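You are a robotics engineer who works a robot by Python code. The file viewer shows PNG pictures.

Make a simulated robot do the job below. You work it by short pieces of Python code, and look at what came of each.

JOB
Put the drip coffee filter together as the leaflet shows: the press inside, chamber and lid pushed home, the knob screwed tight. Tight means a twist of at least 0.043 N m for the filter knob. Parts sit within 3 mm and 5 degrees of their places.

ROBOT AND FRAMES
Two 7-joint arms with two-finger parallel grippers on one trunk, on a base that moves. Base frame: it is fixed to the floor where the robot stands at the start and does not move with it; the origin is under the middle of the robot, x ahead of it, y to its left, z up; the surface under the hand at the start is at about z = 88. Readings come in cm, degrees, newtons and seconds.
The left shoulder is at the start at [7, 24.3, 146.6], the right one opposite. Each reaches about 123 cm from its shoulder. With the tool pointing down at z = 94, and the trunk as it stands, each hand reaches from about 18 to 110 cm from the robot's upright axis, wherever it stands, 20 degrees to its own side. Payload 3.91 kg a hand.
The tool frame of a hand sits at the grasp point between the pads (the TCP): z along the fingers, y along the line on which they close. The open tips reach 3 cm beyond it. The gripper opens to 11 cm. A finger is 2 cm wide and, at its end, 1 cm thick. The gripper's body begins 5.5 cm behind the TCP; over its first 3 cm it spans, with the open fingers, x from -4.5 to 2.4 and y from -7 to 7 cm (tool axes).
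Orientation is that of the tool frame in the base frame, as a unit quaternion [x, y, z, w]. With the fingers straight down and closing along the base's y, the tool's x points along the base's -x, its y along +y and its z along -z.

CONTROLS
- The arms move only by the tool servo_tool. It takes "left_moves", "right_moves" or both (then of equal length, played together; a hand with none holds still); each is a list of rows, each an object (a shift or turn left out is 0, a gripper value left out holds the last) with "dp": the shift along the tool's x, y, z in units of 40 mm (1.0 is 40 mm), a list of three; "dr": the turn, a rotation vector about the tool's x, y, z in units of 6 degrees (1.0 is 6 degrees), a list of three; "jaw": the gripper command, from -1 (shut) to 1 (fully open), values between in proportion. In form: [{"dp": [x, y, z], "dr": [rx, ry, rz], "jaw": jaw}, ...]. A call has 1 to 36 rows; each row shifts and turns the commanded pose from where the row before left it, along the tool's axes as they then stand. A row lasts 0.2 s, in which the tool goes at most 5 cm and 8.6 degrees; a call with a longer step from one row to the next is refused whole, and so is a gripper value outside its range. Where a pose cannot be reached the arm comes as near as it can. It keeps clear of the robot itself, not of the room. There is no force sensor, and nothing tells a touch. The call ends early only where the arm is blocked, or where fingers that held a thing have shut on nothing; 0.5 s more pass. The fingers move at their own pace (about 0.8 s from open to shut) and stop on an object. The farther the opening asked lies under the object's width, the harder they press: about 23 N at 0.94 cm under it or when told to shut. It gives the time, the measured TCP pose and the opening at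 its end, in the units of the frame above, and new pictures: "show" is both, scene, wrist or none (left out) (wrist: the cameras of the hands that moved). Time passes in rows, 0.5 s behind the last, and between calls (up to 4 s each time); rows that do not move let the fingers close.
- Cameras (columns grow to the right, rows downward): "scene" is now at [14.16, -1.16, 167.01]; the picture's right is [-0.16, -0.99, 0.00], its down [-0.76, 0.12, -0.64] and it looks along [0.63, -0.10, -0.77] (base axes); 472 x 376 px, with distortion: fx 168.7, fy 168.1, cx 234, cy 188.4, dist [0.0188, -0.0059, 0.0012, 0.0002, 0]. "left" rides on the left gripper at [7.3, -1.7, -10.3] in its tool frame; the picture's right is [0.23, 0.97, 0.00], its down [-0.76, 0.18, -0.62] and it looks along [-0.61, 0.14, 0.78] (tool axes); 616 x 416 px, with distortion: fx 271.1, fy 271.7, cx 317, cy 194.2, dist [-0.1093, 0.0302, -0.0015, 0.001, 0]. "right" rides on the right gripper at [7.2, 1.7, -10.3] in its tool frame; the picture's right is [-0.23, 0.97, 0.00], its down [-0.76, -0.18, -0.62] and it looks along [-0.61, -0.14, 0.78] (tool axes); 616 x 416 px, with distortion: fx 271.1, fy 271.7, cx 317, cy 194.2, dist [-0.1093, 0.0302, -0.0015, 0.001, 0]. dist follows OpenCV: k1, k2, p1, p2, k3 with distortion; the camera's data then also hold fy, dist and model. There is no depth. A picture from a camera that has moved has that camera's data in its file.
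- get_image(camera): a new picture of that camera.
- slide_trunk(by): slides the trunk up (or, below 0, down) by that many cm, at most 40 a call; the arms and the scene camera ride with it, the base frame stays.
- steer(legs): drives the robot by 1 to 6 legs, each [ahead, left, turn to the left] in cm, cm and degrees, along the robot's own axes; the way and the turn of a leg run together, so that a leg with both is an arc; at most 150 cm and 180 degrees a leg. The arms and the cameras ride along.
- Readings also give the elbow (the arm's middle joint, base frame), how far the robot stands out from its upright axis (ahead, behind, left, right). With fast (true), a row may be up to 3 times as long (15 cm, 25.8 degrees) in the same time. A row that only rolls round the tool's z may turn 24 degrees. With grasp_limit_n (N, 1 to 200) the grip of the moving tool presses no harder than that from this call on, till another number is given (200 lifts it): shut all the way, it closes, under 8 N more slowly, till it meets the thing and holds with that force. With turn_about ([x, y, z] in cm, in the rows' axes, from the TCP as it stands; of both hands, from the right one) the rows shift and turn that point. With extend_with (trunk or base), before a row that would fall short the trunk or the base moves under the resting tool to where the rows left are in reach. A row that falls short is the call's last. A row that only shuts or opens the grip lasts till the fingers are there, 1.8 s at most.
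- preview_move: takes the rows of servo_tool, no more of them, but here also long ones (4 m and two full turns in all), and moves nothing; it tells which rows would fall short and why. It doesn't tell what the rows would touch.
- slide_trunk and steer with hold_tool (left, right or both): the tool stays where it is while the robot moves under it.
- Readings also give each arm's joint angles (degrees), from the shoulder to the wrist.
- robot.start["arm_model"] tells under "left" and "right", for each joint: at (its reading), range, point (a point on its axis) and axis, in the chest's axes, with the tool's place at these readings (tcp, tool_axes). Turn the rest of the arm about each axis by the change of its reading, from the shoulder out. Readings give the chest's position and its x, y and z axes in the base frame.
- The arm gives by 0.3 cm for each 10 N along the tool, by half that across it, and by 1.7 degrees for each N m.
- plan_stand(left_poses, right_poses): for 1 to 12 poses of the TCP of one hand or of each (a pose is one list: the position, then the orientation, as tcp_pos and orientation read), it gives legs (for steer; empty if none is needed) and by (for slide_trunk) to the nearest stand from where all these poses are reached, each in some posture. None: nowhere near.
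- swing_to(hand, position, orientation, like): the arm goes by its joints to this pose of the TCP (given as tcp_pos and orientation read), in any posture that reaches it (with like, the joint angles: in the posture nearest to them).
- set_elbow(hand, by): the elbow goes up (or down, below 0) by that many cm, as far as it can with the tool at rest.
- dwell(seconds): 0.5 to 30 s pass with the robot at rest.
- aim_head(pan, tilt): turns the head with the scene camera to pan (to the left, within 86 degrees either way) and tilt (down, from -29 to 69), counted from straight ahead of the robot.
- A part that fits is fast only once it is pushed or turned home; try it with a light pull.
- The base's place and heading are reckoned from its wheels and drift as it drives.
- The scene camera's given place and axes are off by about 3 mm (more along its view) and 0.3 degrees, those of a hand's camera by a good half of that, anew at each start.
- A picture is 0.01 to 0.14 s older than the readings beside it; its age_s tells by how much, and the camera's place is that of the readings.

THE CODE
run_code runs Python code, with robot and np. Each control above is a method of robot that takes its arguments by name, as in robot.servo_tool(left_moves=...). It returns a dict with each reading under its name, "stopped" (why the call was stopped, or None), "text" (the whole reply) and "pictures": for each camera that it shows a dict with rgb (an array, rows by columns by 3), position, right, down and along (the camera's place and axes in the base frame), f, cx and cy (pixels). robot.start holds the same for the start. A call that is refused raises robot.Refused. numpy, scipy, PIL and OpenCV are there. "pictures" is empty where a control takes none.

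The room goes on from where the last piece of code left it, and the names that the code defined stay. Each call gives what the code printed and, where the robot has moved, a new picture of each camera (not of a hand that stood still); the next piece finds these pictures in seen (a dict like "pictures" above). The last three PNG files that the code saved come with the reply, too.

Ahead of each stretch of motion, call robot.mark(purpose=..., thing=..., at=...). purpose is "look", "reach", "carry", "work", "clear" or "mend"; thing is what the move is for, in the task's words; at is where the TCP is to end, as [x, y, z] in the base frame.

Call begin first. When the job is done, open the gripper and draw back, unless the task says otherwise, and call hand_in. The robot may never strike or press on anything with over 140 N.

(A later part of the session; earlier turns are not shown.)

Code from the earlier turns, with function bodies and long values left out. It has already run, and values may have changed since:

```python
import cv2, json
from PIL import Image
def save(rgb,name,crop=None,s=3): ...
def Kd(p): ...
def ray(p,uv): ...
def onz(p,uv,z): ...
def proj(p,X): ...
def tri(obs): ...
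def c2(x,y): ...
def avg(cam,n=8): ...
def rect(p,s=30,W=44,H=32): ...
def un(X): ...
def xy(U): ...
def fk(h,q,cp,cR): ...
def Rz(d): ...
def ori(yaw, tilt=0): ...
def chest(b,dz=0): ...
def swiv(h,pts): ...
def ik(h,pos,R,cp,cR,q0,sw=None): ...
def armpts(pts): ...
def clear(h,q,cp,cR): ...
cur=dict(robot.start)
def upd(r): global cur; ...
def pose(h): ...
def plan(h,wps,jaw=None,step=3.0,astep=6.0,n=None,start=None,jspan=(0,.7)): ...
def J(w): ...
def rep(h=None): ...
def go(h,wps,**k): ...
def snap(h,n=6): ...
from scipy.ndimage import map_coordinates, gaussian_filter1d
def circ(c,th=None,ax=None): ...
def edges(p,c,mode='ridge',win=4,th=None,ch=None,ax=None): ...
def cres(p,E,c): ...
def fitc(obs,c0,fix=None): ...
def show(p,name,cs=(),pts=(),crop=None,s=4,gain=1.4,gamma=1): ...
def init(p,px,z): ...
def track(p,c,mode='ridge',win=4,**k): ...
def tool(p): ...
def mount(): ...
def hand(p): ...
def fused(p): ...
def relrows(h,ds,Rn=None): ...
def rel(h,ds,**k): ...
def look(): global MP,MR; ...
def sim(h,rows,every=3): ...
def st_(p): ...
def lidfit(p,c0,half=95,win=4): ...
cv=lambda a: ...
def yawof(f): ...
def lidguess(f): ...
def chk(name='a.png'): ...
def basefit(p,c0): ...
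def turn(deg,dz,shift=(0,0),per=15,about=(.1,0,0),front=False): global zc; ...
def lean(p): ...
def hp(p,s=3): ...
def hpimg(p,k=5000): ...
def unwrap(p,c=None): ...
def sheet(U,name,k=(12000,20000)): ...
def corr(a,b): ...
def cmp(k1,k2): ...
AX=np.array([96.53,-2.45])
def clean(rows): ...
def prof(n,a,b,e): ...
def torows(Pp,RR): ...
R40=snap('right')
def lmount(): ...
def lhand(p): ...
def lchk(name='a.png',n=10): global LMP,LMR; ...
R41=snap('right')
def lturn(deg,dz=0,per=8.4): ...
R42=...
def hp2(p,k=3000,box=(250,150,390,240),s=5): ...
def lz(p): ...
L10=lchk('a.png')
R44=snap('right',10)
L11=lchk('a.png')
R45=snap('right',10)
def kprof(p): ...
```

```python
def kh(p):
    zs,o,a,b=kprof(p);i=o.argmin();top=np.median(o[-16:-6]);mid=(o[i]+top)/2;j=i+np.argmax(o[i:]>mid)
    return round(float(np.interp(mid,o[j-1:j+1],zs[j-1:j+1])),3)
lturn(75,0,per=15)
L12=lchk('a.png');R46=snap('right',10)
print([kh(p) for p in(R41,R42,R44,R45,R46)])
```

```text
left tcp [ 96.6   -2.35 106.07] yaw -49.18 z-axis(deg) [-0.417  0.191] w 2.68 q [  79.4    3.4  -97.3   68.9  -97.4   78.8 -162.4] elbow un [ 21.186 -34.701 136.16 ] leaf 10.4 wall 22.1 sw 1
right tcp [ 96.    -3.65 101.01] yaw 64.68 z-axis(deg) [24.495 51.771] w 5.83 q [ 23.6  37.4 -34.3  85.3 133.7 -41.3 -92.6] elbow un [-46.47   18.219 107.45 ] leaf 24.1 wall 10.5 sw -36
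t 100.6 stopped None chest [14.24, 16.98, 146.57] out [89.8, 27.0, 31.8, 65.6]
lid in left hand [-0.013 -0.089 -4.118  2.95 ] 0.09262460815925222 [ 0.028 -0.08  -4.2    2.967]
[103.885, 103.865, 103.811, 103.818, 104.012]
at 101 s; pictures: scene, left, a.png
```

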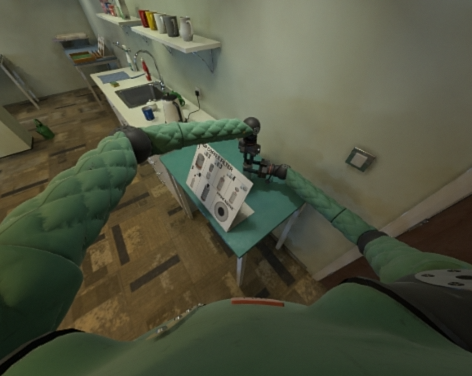

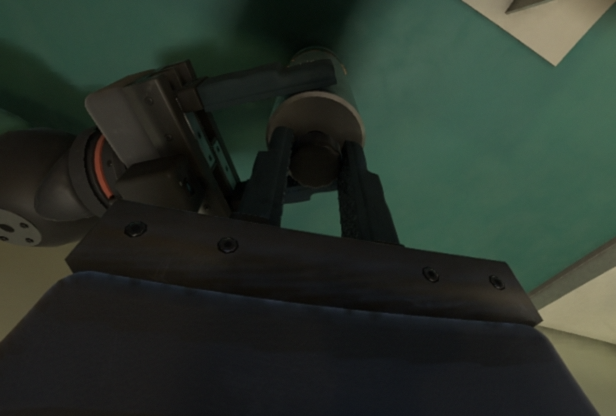

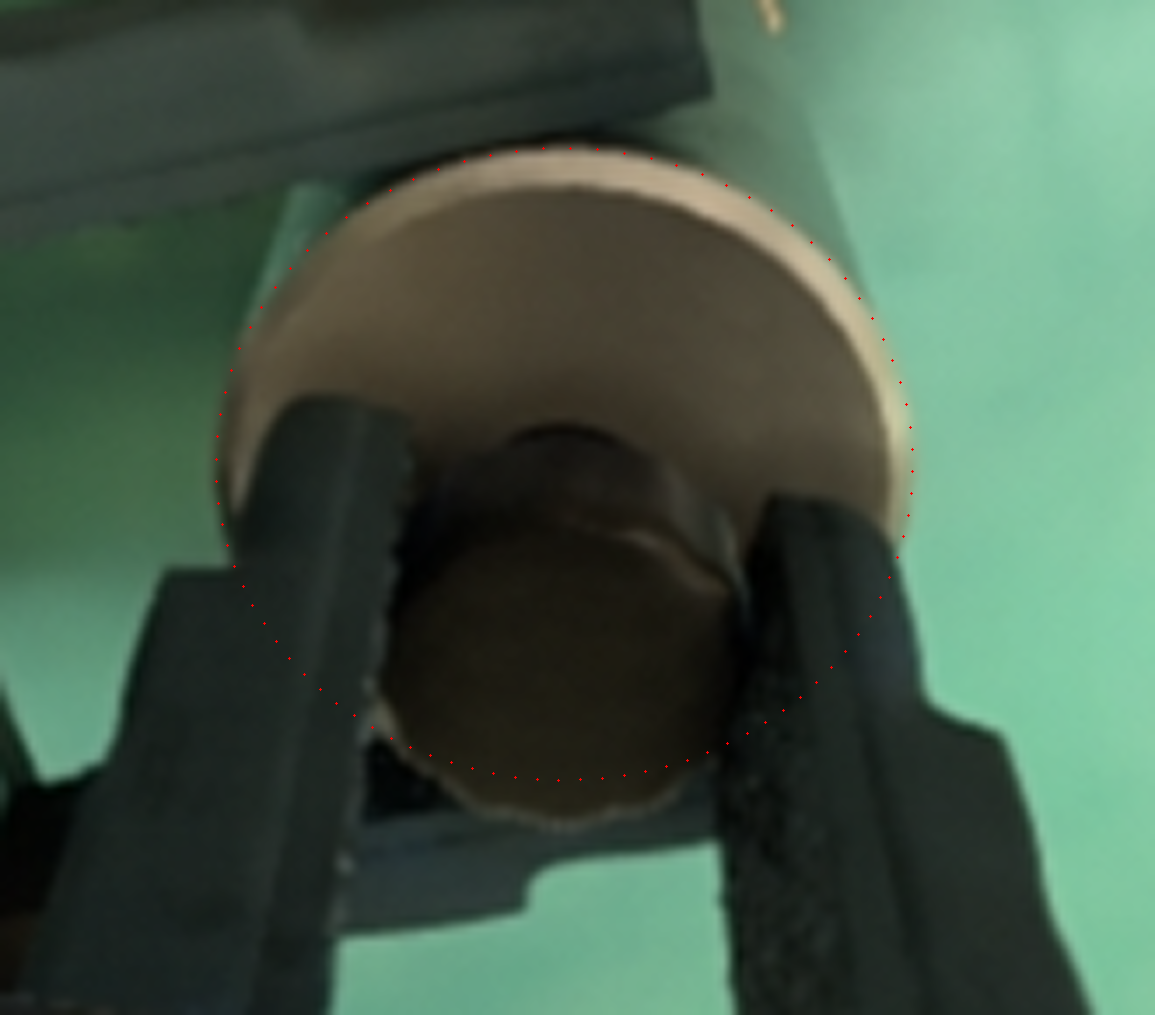

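```python
robot.mark(purpose='work',thing='filter knob (grip anew and screw on)',at=[96.58,-2.5,106.1])
w=np.r_[.35,.7,np.ones(12),.7,.35];w/=w.sum()
rows=[{'jaw':J(4.2)}]+[{'dr':[0,0,float(-300*x/6)]} for x in w]
r=upd(robot.servo_tool(left_moves=rows));rep()
L13=lchk('a.png');R47=snap('right',10);print(kh(R47))
```

```text
left tcp [ 96.47  -2.54 106.05] yaw -109.22 z-axis(deg) [0.12  0.226] w 4.14 q [  67.1    2.9  -77.7   69.2 -115.9   91.4  134.1] elbow un [ 17.976 -35.775 126.47 ] leaf 7.4 wall 22.0 sw -22
right tcp [ 95.96  -3.65 101.  ] yaw 64.93 z-axis(deg) [24.271 51.877] w 5.83 q [ 23.6  37.4 -34.3  85.3 133.8 -41.4 -92.7] elbow un [-46.708  18.232 107.19 ] leaf 24.2 wall 10.4 sw -36
t 105.2 stopped None chest [14.25, 16.85, 146.52] out [89.9, 27.0, 31.7, 65.6]
lid in left hand [-0.141 -0.076 -3.881  2.95 ] 0.09257186324046209 [ 0.009 -0.042 -4.18   3.012]
103.795
at 105 s; pictures: scene, left, a.png
```

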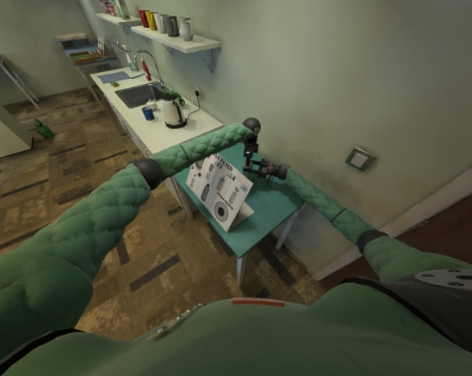

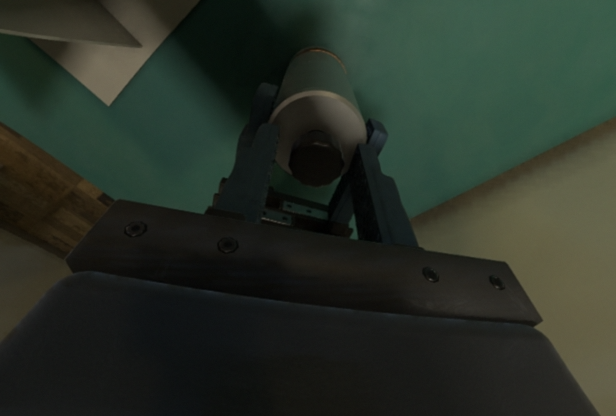

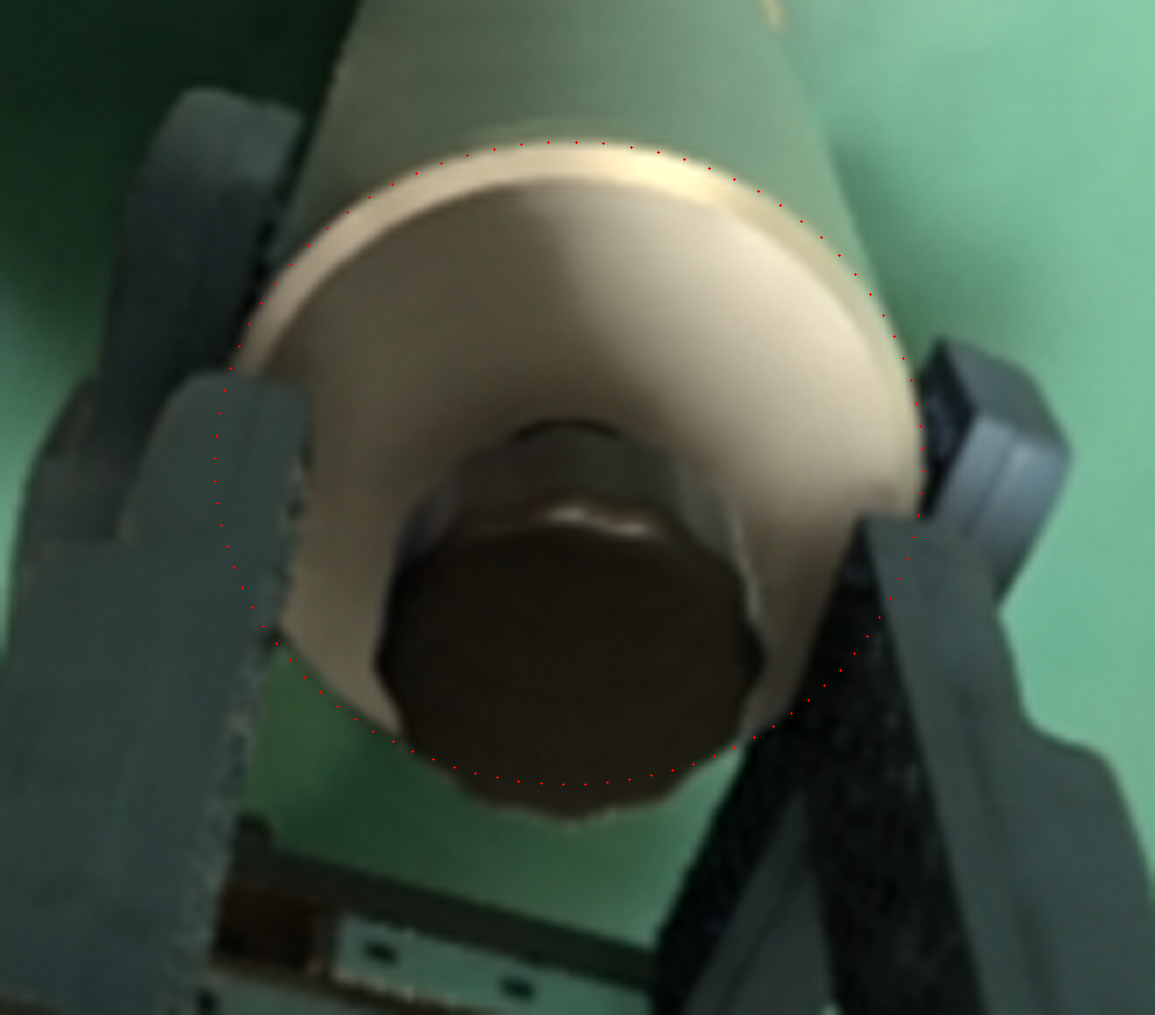

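```python
r=upd(robot.servo_tool(left_moves=[{'jaw':-1}],grasp_limit_n=10));print(cur['left_grip_width'])
lturn(105,.04,per=15)
L14=lchk('a.png');R48=snap('right',10);print(kh(R48))
```

```text
2.69
left tcp [ 96.63  -2.47 106.15] yaw 145.70 z-axis(deg) [-0.261  0.32 ] w 2.68 q [  73.1    3.6  -87.4   68.8 -106.6   85.3   31.2] elbow un [ 19.853 -35.371 131.23 ] leaf 8.9 wall 22.1 sw -10
right tcp [ 95.97  -3.64 101.  ] yaw 64.89 z-axis(deg) [24.309 51.857] w 5.83 q [ 23.7  37.4 -34.3  85.2 133.7 -41.3 -92.6] elbow un [-46.431  18.252 107.46 ] leaf 24.1 wall 10.4 sw -36
t 108.5 stopped None chest [14.17, 17.01, 146.55] out [93.5, 27.0, 31.9, 65.6]
lid in left hand [-0.077 -0.081 -4.043  2.95 ] 0.10343854265691277 [ 0.042 -0.055 -4.28   2.998]
103.973
at 108 s; pictures: scene, left, a.png
```

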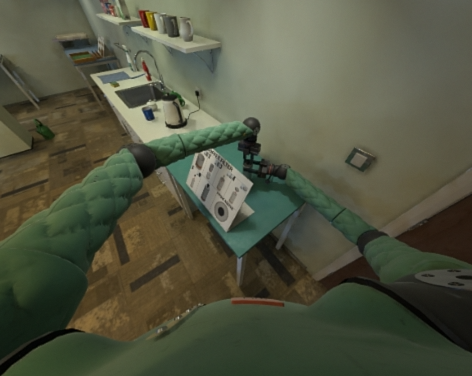

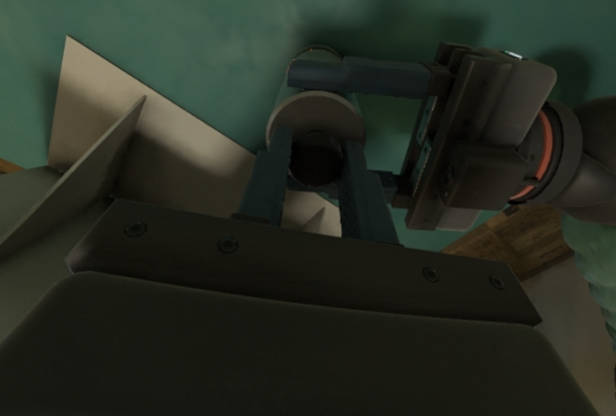

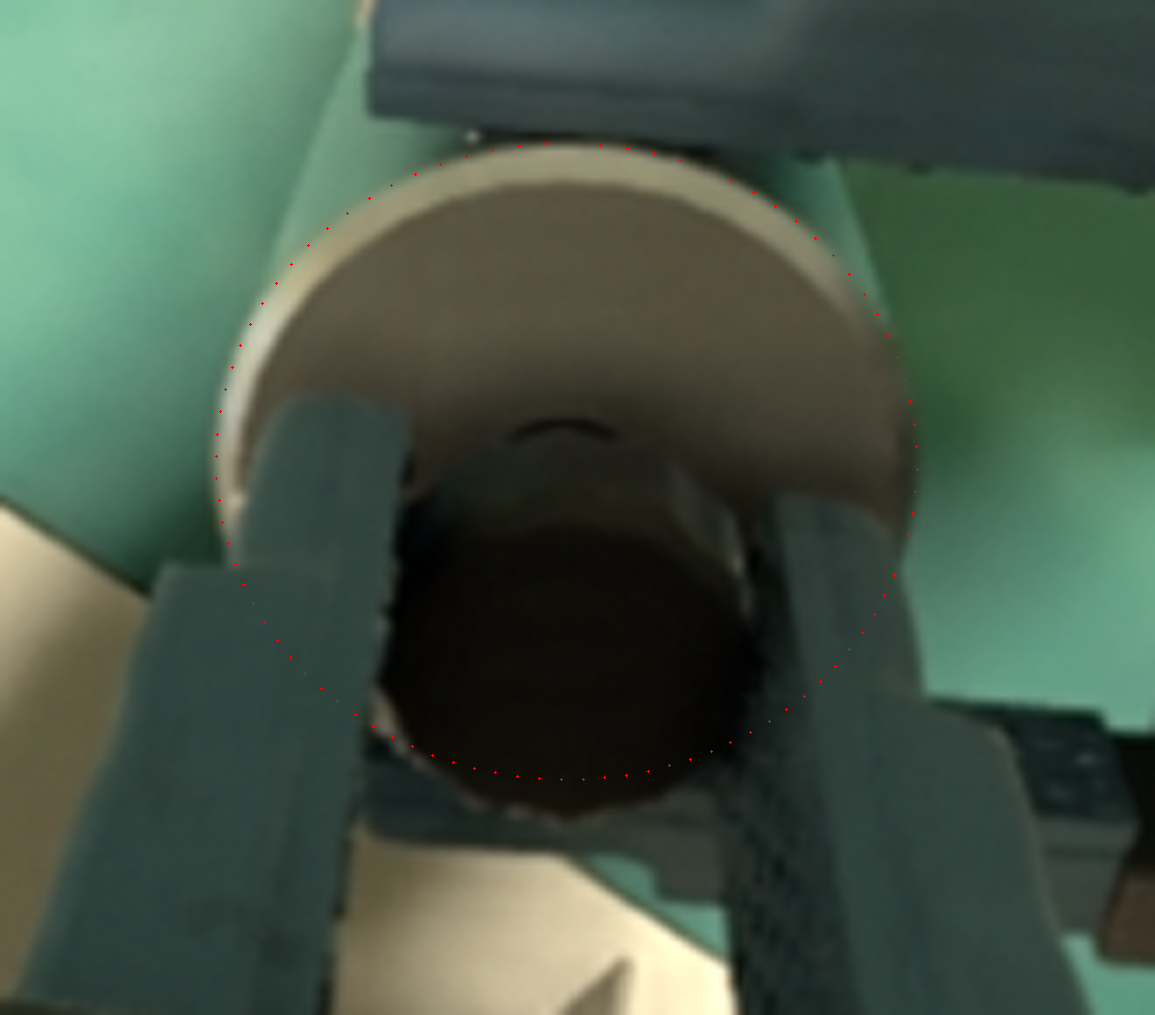

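```python
lturn(105,.03,per=15)
L15=lchk('a.png');R49=snap('right',10);print(kh(R49))
Image.fromarray(cv2.resize(np.clip(np.vstack([np.hstack([p['rgbf'][208:242,302:368] for p in pp]) for pp in((R42,R44),(R47,R49))])*4,0,255).astype(np.uint8),None,fx=11,fy=11,interpolation=cv2.INTER_CUBIC)).save('c.png')
```

```text
left tcp [ 96.68  -2.5  106.12] yaw 40.60 z-axis(deg) [0.056 0.509] w 2.68 q [  76.8    3.6  -93.3   69.  -101.5   81.4  -72.9] elbow un [ 20.752 -35.029 133.96 ] leaf 9.8 wall 22.1 sw -4
right tcp [ 95.97  -3.66 101.  ] yaw 65.00 z-axis(deg) [24.209 51.907] w 5.83 q [ 23.6  37.4 -34.2  85.2 133.8 -41.4 -92.8] elbow un [-46.812  18.173 107.5  ] leaf 24.2 wall 10.4 sw -36
t 110.4 stopped None chest [14.12, 16.95, 146.6] out [89.6, 27.0, 31.9, 65.6]
lid in left hand [-0.106 -0.087 -3.888  2.95 ] 0.10129012826529439 [ 0.077 -0.046 -4.25   3.024]
103.735
at 110 s; pictures: scene, left, a.png, c.png
```

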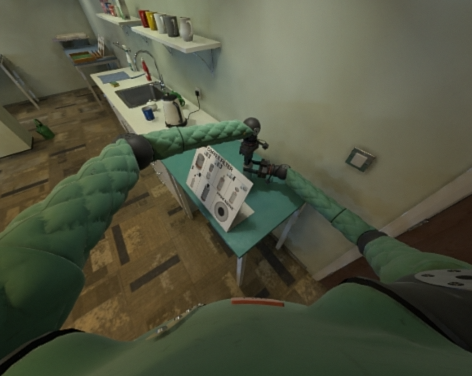

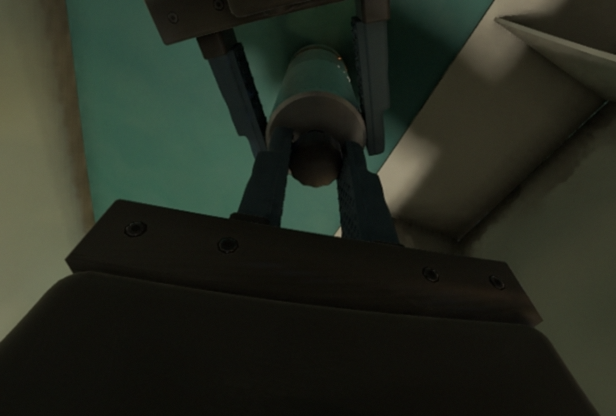

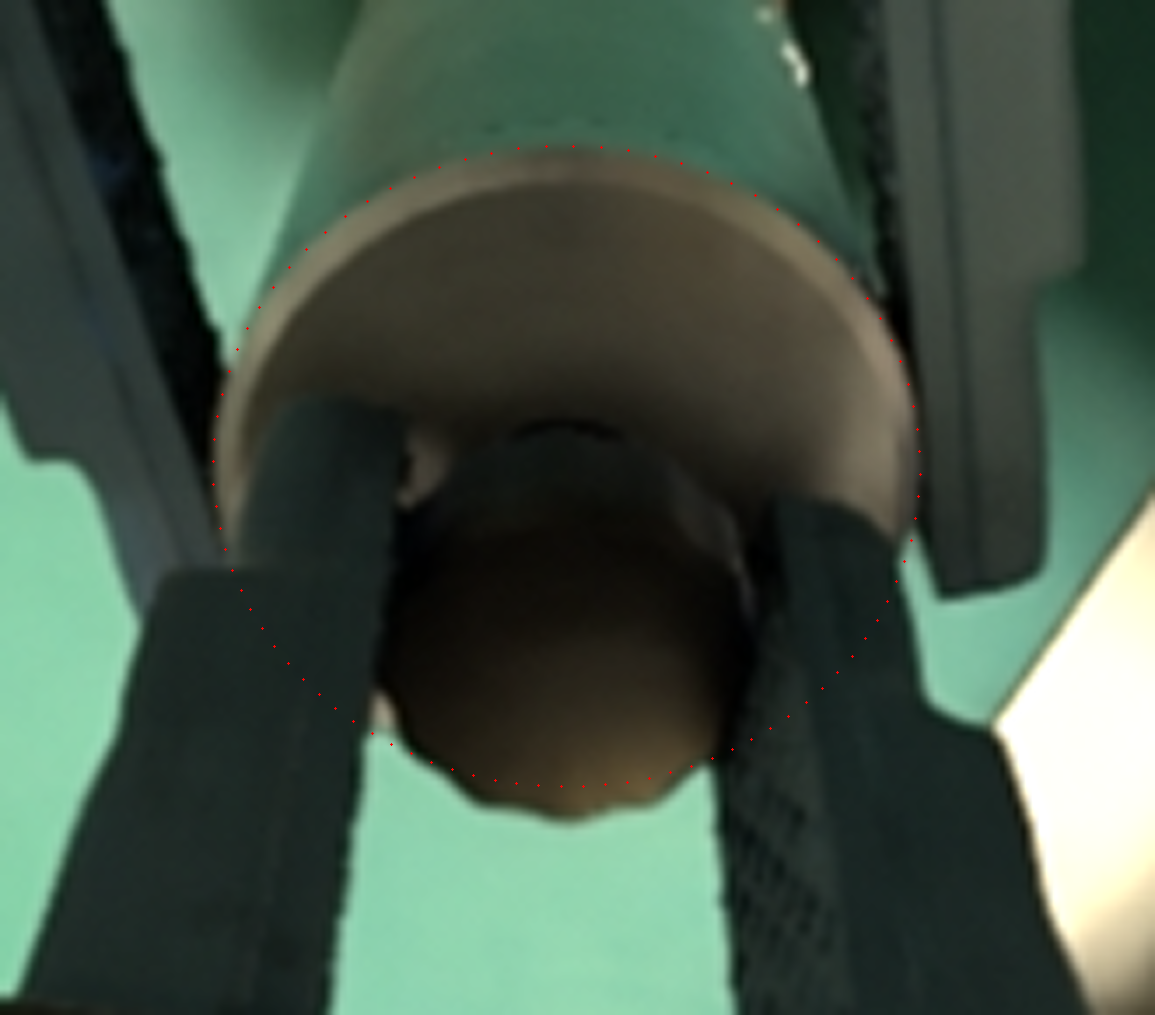

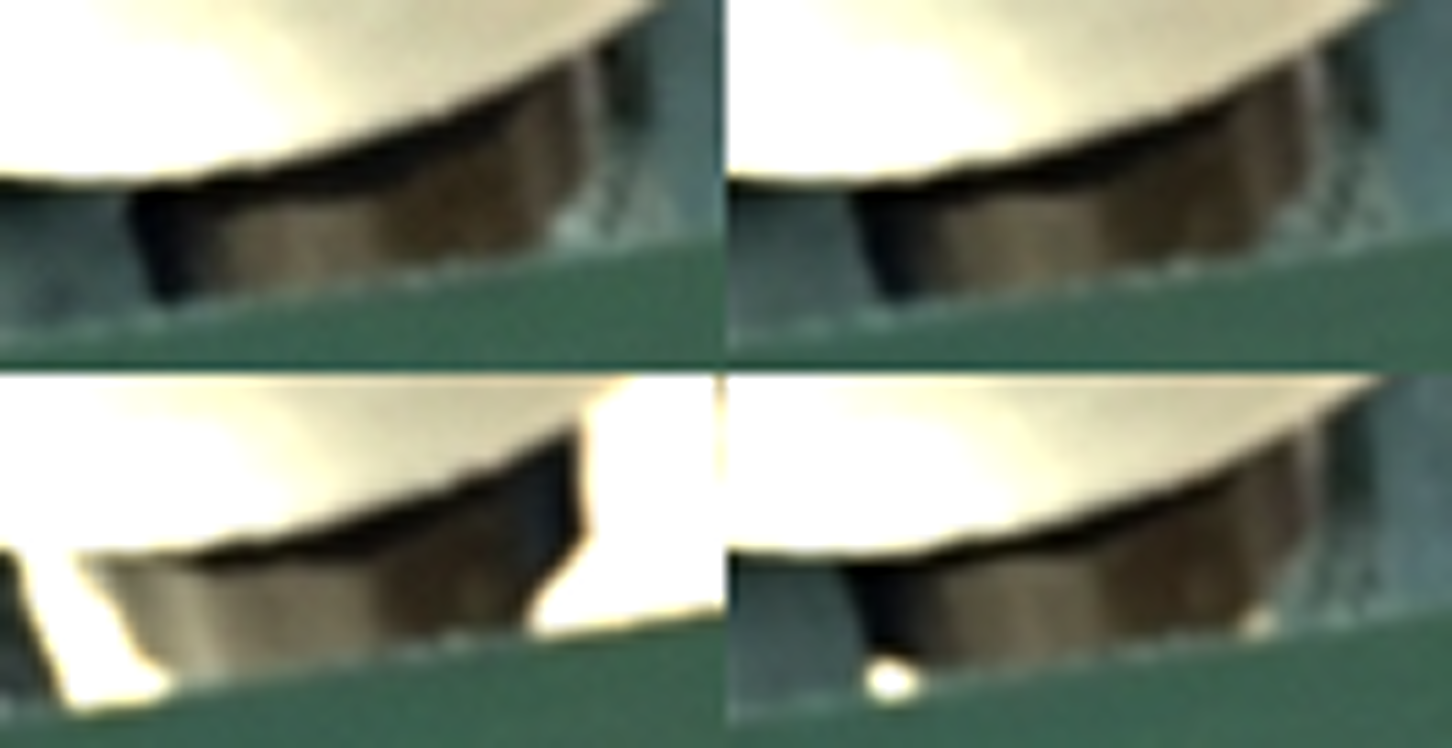

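```python
lturn(95,.03,per=15)
L16=lchk('a.png')
```

```text
left tcp [ 96.5   -2.51 105.99] yaw -54.16 z-axis(deg) [-0.05   0.154] w 2.68 q [  79.4    3.5  -97.5   69.2  -97.8   78.4 -167.1] elbow un [ 21.068 -34.595 136.73 ] leaf 10.3 wall 22.2 sw 1
right tcp [ 95.93  -3.65 100.99] yaw 64.82 z-axis(deg) [24.374 51.829] w 5.83 q [ 23.5  37.4 -34.2  85.3 133.7 -41.4 -92.9] elbow un [-46.812  18.173 107.5  ] leaf 24.1 wall 10.5 sw -36
t 112.4 stopped None chest [14.14, 16.92, 146.59] out [89.8, 27.0, 31.9, 65.6]
lid in left hand [-0.083 -0.085 -3.957  2.95 ] 0.093706241414316 [-0.001 -0.067 -4.12   2.983]
at 112 s; pictures: scene, right, left, a.png
```

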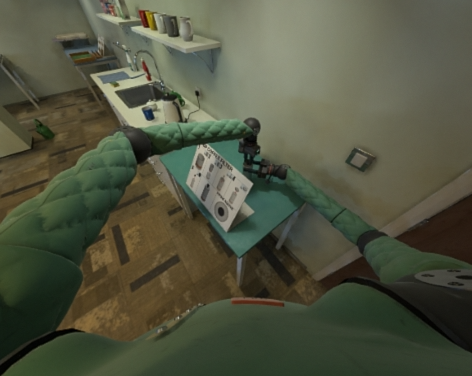

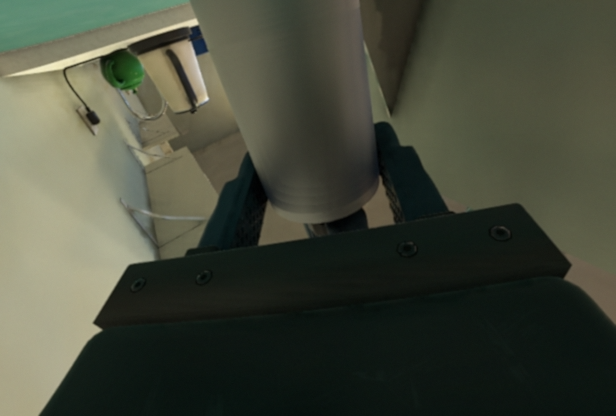

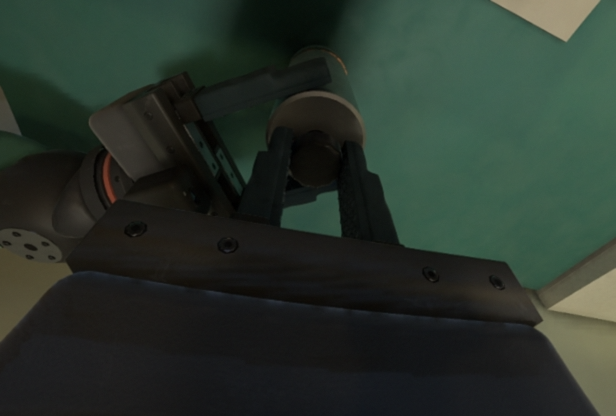

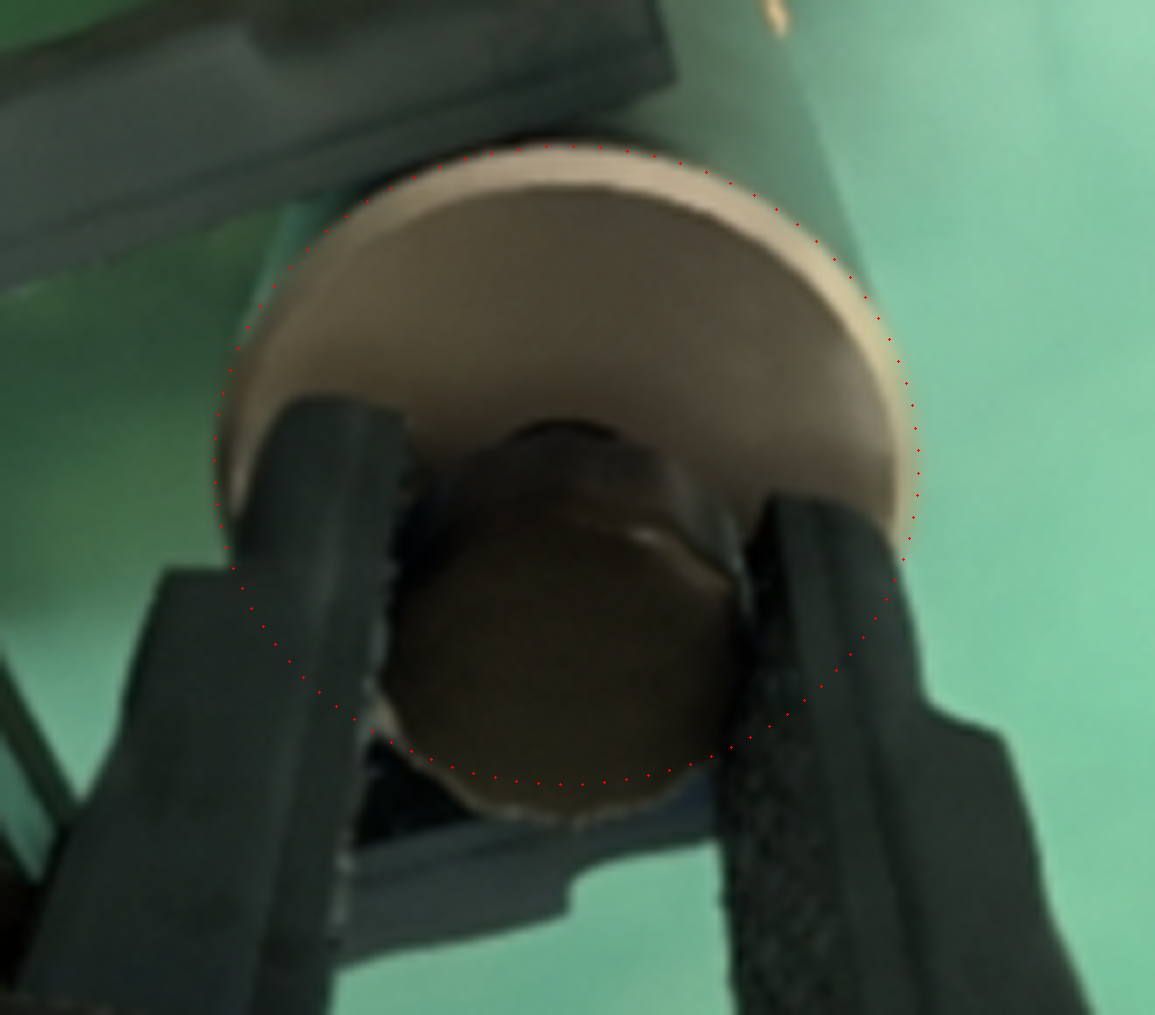

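```python
rows=[{'jaw':J(4.2)}]+[{'dr':[0,0,float(-300*x/6)]} for x in w]
r=upd(robot.servo_tool(left_moves=rows));rep()
L17=lchk('a.png');R50=snap('right',10);print(kh(R50))
Image.fromarray(cv2.resize(np.clip(np.vstack([np.hstack([p['rgbf'][208:242,302:368] for p in pp]) for pp in((R40,R47),(R49,R50))])*4,0,255).astype(np.uint8),None,fx=11,fy=11,interpolation=cv2.INTER_CUBIC)).save('c.png')
```

```text
left tcp [ 96.55  -2.54 105.99] yaw -113.99 z-axis(deg) [-0.187  0.288] w 4.18 q [  67.6    2.9  -78.6   68.8 -114.8   90.8  129.4] elbow un [ 18.434 -35.629 126.73 ] leaf 7.5 wall 22.0 sw -21
right tcp [ 95.96  -3.65 101.  ] yaw 64.82 z-axis(deg) [24.371 51.829] w 5.83 q [ 23.9  37.8 -35.   85.3 134.6 -41.  -93.2] elbow un [-46.557  18.572 107.47 ] leaf 24.1 wall 10.5 sw -35
t 116.5 stopped None chest [14.15, 16.92, 146.55] out [90.1, 27.0, 31.7, 65.9]
lid in left hand [-0.069 -0.15  -3.766  2.95 ] 0.09306116243590995 [ 0.112 -0.111 -4.12   3.024]
103.716
at 116 s; pictures: scene, right, left, a.png, c.png
```

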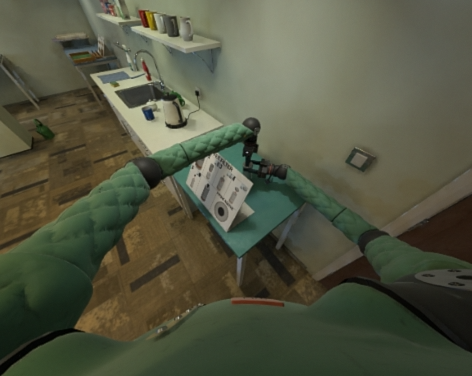

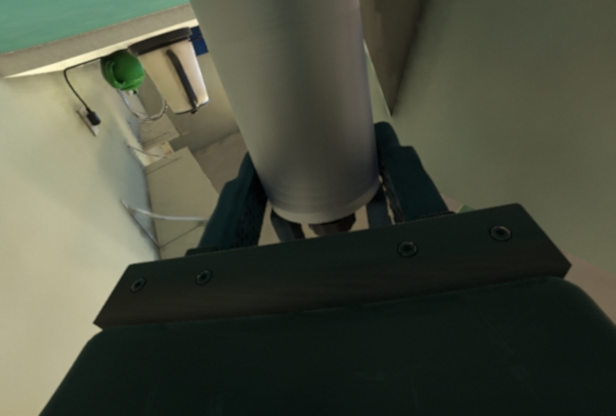

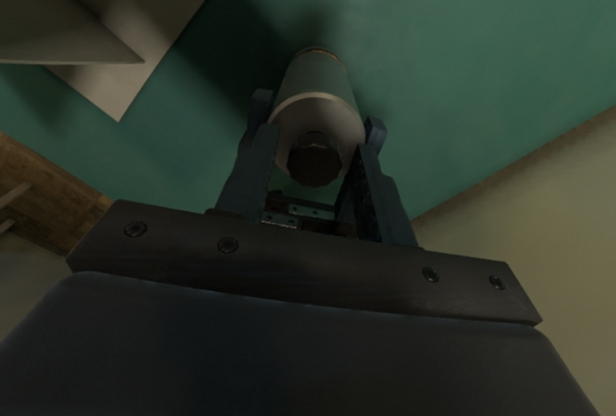

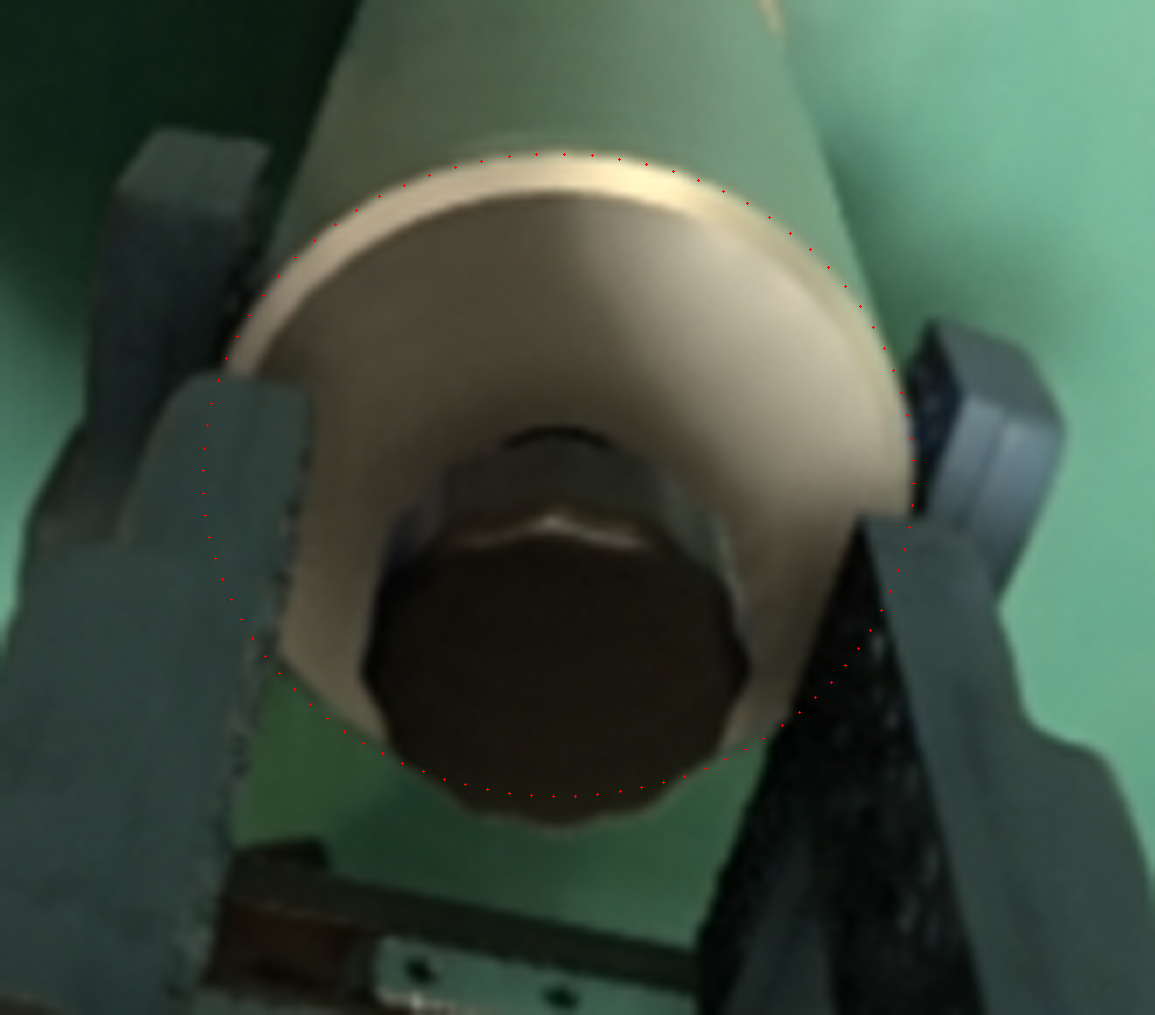

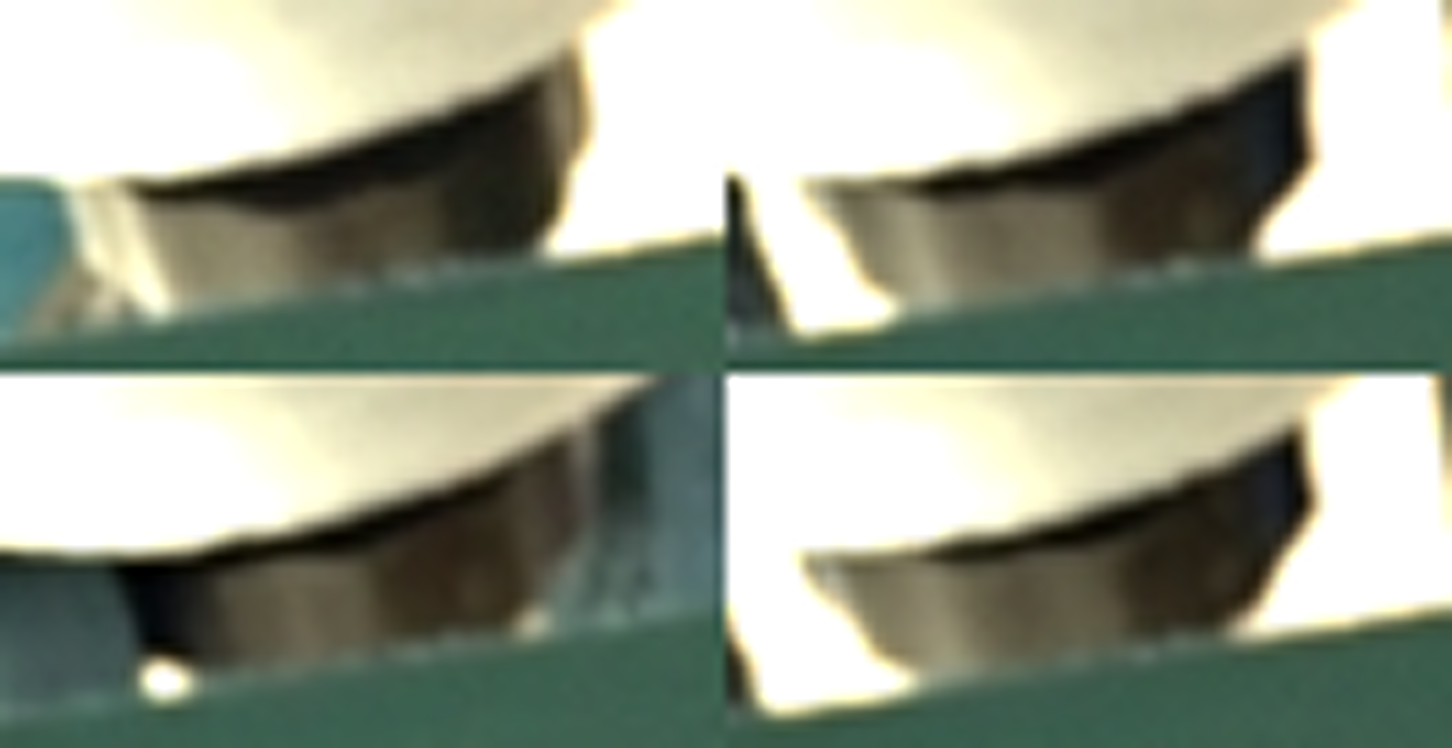

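```python
r=upd(robot.servo_tool(left_moves=[{'dp':[-.01,-.012,0],'jaw':-1},{'jaw':-1}],grasp_limit_n=10));print(cur['left_grip_width'])
lturn(135,.03,per=15)
L18=lchk('a.png');R51=snap('right',10);print(kh(R51))
Image.fromarray(cv2.resize(np.clip(np.hstack([p['rgbf'][208:242,302:368] for p in (R50,R51)])*4,0,255).astype(np.uint8),None,fx=11,fy=11,interpolation=cv2.INTER_CUBIC)).save('c.png')
```

```text
2.67
left tcp [ 96.47  -2.62 105.97] yaw 110.78 z-axis(deg) [-0.117  0.638] w 2.67 q [  74.9    3.6  -90.3   68.9 -104.2   83.6   -3.1] elbow un [ 20.15  -35.085 132.53 ] leaf 9.3 wall 22.1 sw -7
right tcp [ 96.11  -3.76 101.03] yaw 64.75 z-axis(deg) [24.432 51.804] w 5.83 q [ 23.8  37.7 -34.8  85.2 134.9 -41.2 -93.2] elbow un [-46.73   18.231 107.59 ] leaf 24.2 wall 10.5 sw -35
t 120.4 stopped None chest [14.1, 16.96, 146.57] out [90.5, 27.0, 31.9, 65.8]
lid in left hand [-0.115 -0.08  -3.881  2.95 ] 0.13673325306538328 [-0.004 -0.055 -4.1    2.995]
103.729
at 120 s; pictures: scene, right, left, a.png, c.png
```

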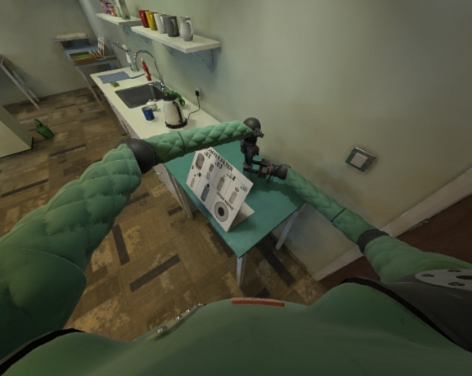

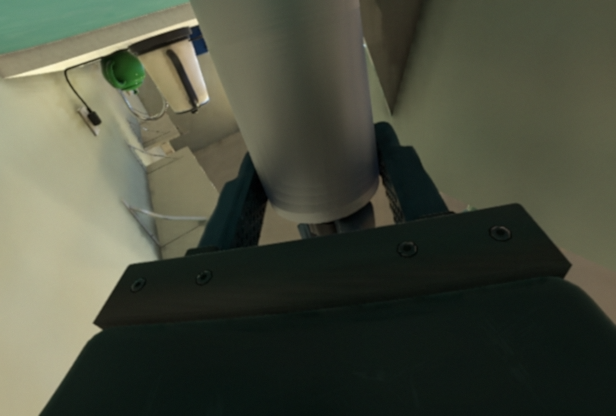

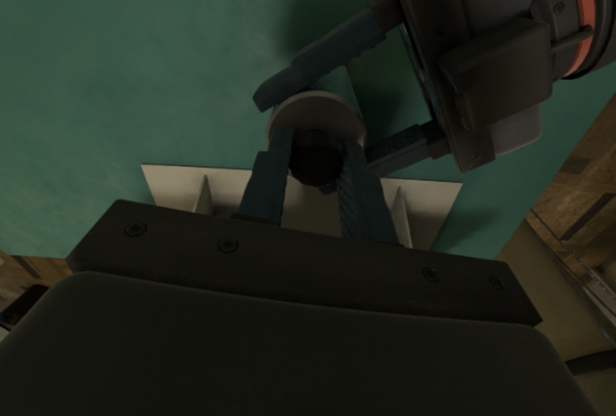

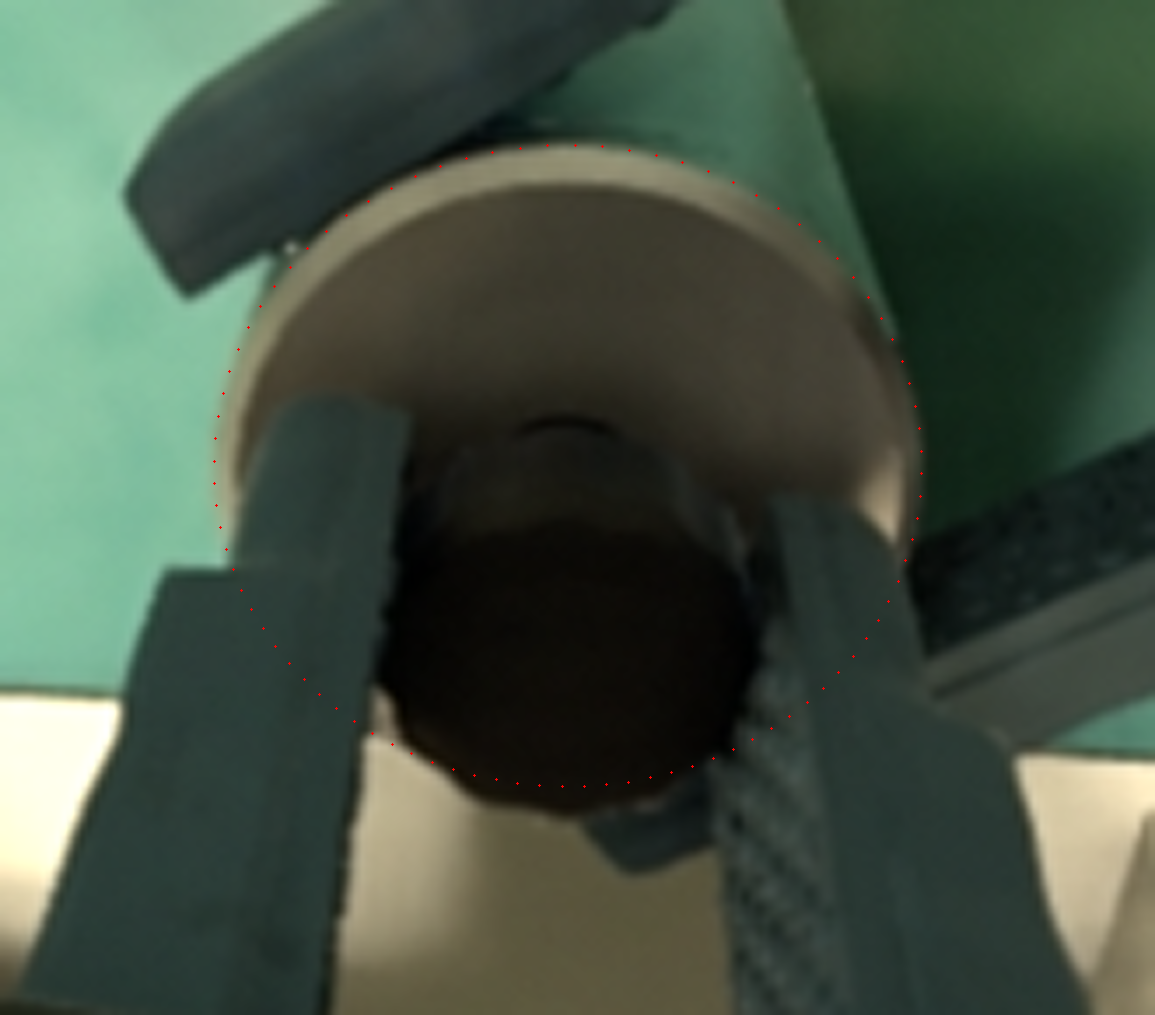

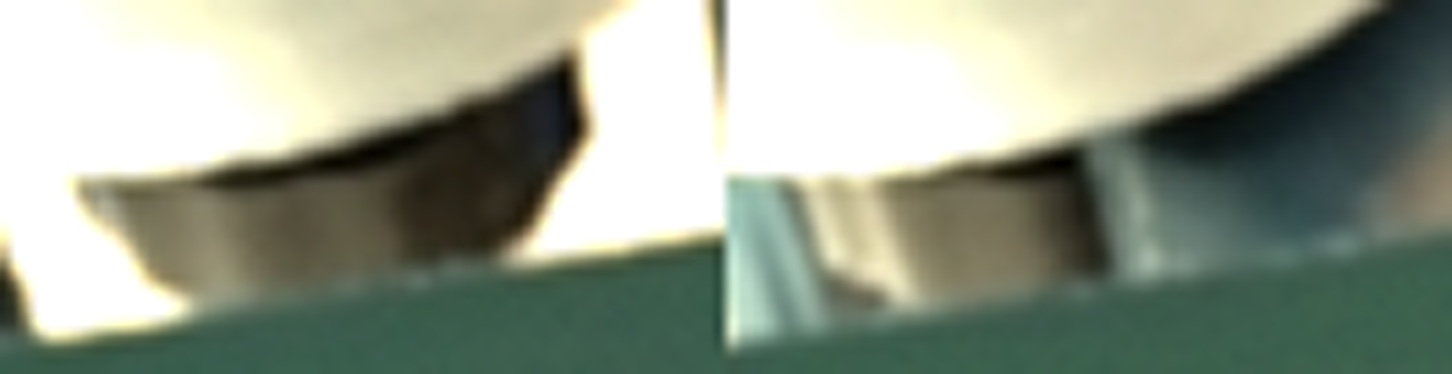

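```python
lturn(75,.02,per=15)
L19=lchk('a.png');R52=snap('right',10);print(kh(R52))
for p in (R44,R49,R50,R52):print(np.round(kprof(p)[1][24:56]).astype(int))
Image.fromarray(cv2.resize(np.clip(np.hstack([p['rgbf'][208:242,302:368] for p in (R50,R52)])*4,0,255).astype(np.uint8),None,fx=11,fy=11,interpolation=cv2.INTER_CUBIC)).save('c.png')
```

```text
left tcp [ 96.49  -2.52 105.91] yaw 35.75 z-axis(deg) [0.222 0.433] w 2.67 q [  77.3    3.7  -94.1   69.3 -101.2   80.9  -77.4] elbow un [ 20.793 -34.879 134.41 ] leaf 9.8 wall 22.0 sw -3
right tcp [ 96.    -3.64 101.14] yaw 64.82 z-axis(deg) [24.373 51.832] w 5.83 q [ 23.8  37.8 -34.9  85.5 134.7 -41.1 -93.3] elbow un [-47.182  18.457 107.56 ] leaf 24.1 wall 10.4 sw -35
t 121.9 stopped None chest [14.25, 16.83, 146.56] out [89.5, 27.0, 31.9, 66.0]
lid in left hand [-0.135 -0.089 -3.779  2.95 ] 0.09584607088984184 [-0.003 -0.059 -4.04   3.004]
103.698
[64 63 61 59 55 50 43 36 28 21 14  9  5  4  3  3  3  4  5  6  7  9 11 14 15 17 18 18 18 18 18 18]
[65 64 62 59 55 50 43 36 28 21 14  9  5  4  4  5  7 10 12 14 16 18 19 19 19 19 19 19 19 19 19 19]
[62 61 59 57 53 48 42 34 27 20 13  9  6  5  6  8 10 12 15 16 18 18 19 19 19 19 19 18 18 18 18 19]
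[64 63 61 58 55 49 43 36 28 21 15 11  9  9 10 12 14 16 17 18 18 19 19 19 19 19 19 19 19 19 19 19]
at 122 s; pictures: scene, right, left, a.png, c.png
```

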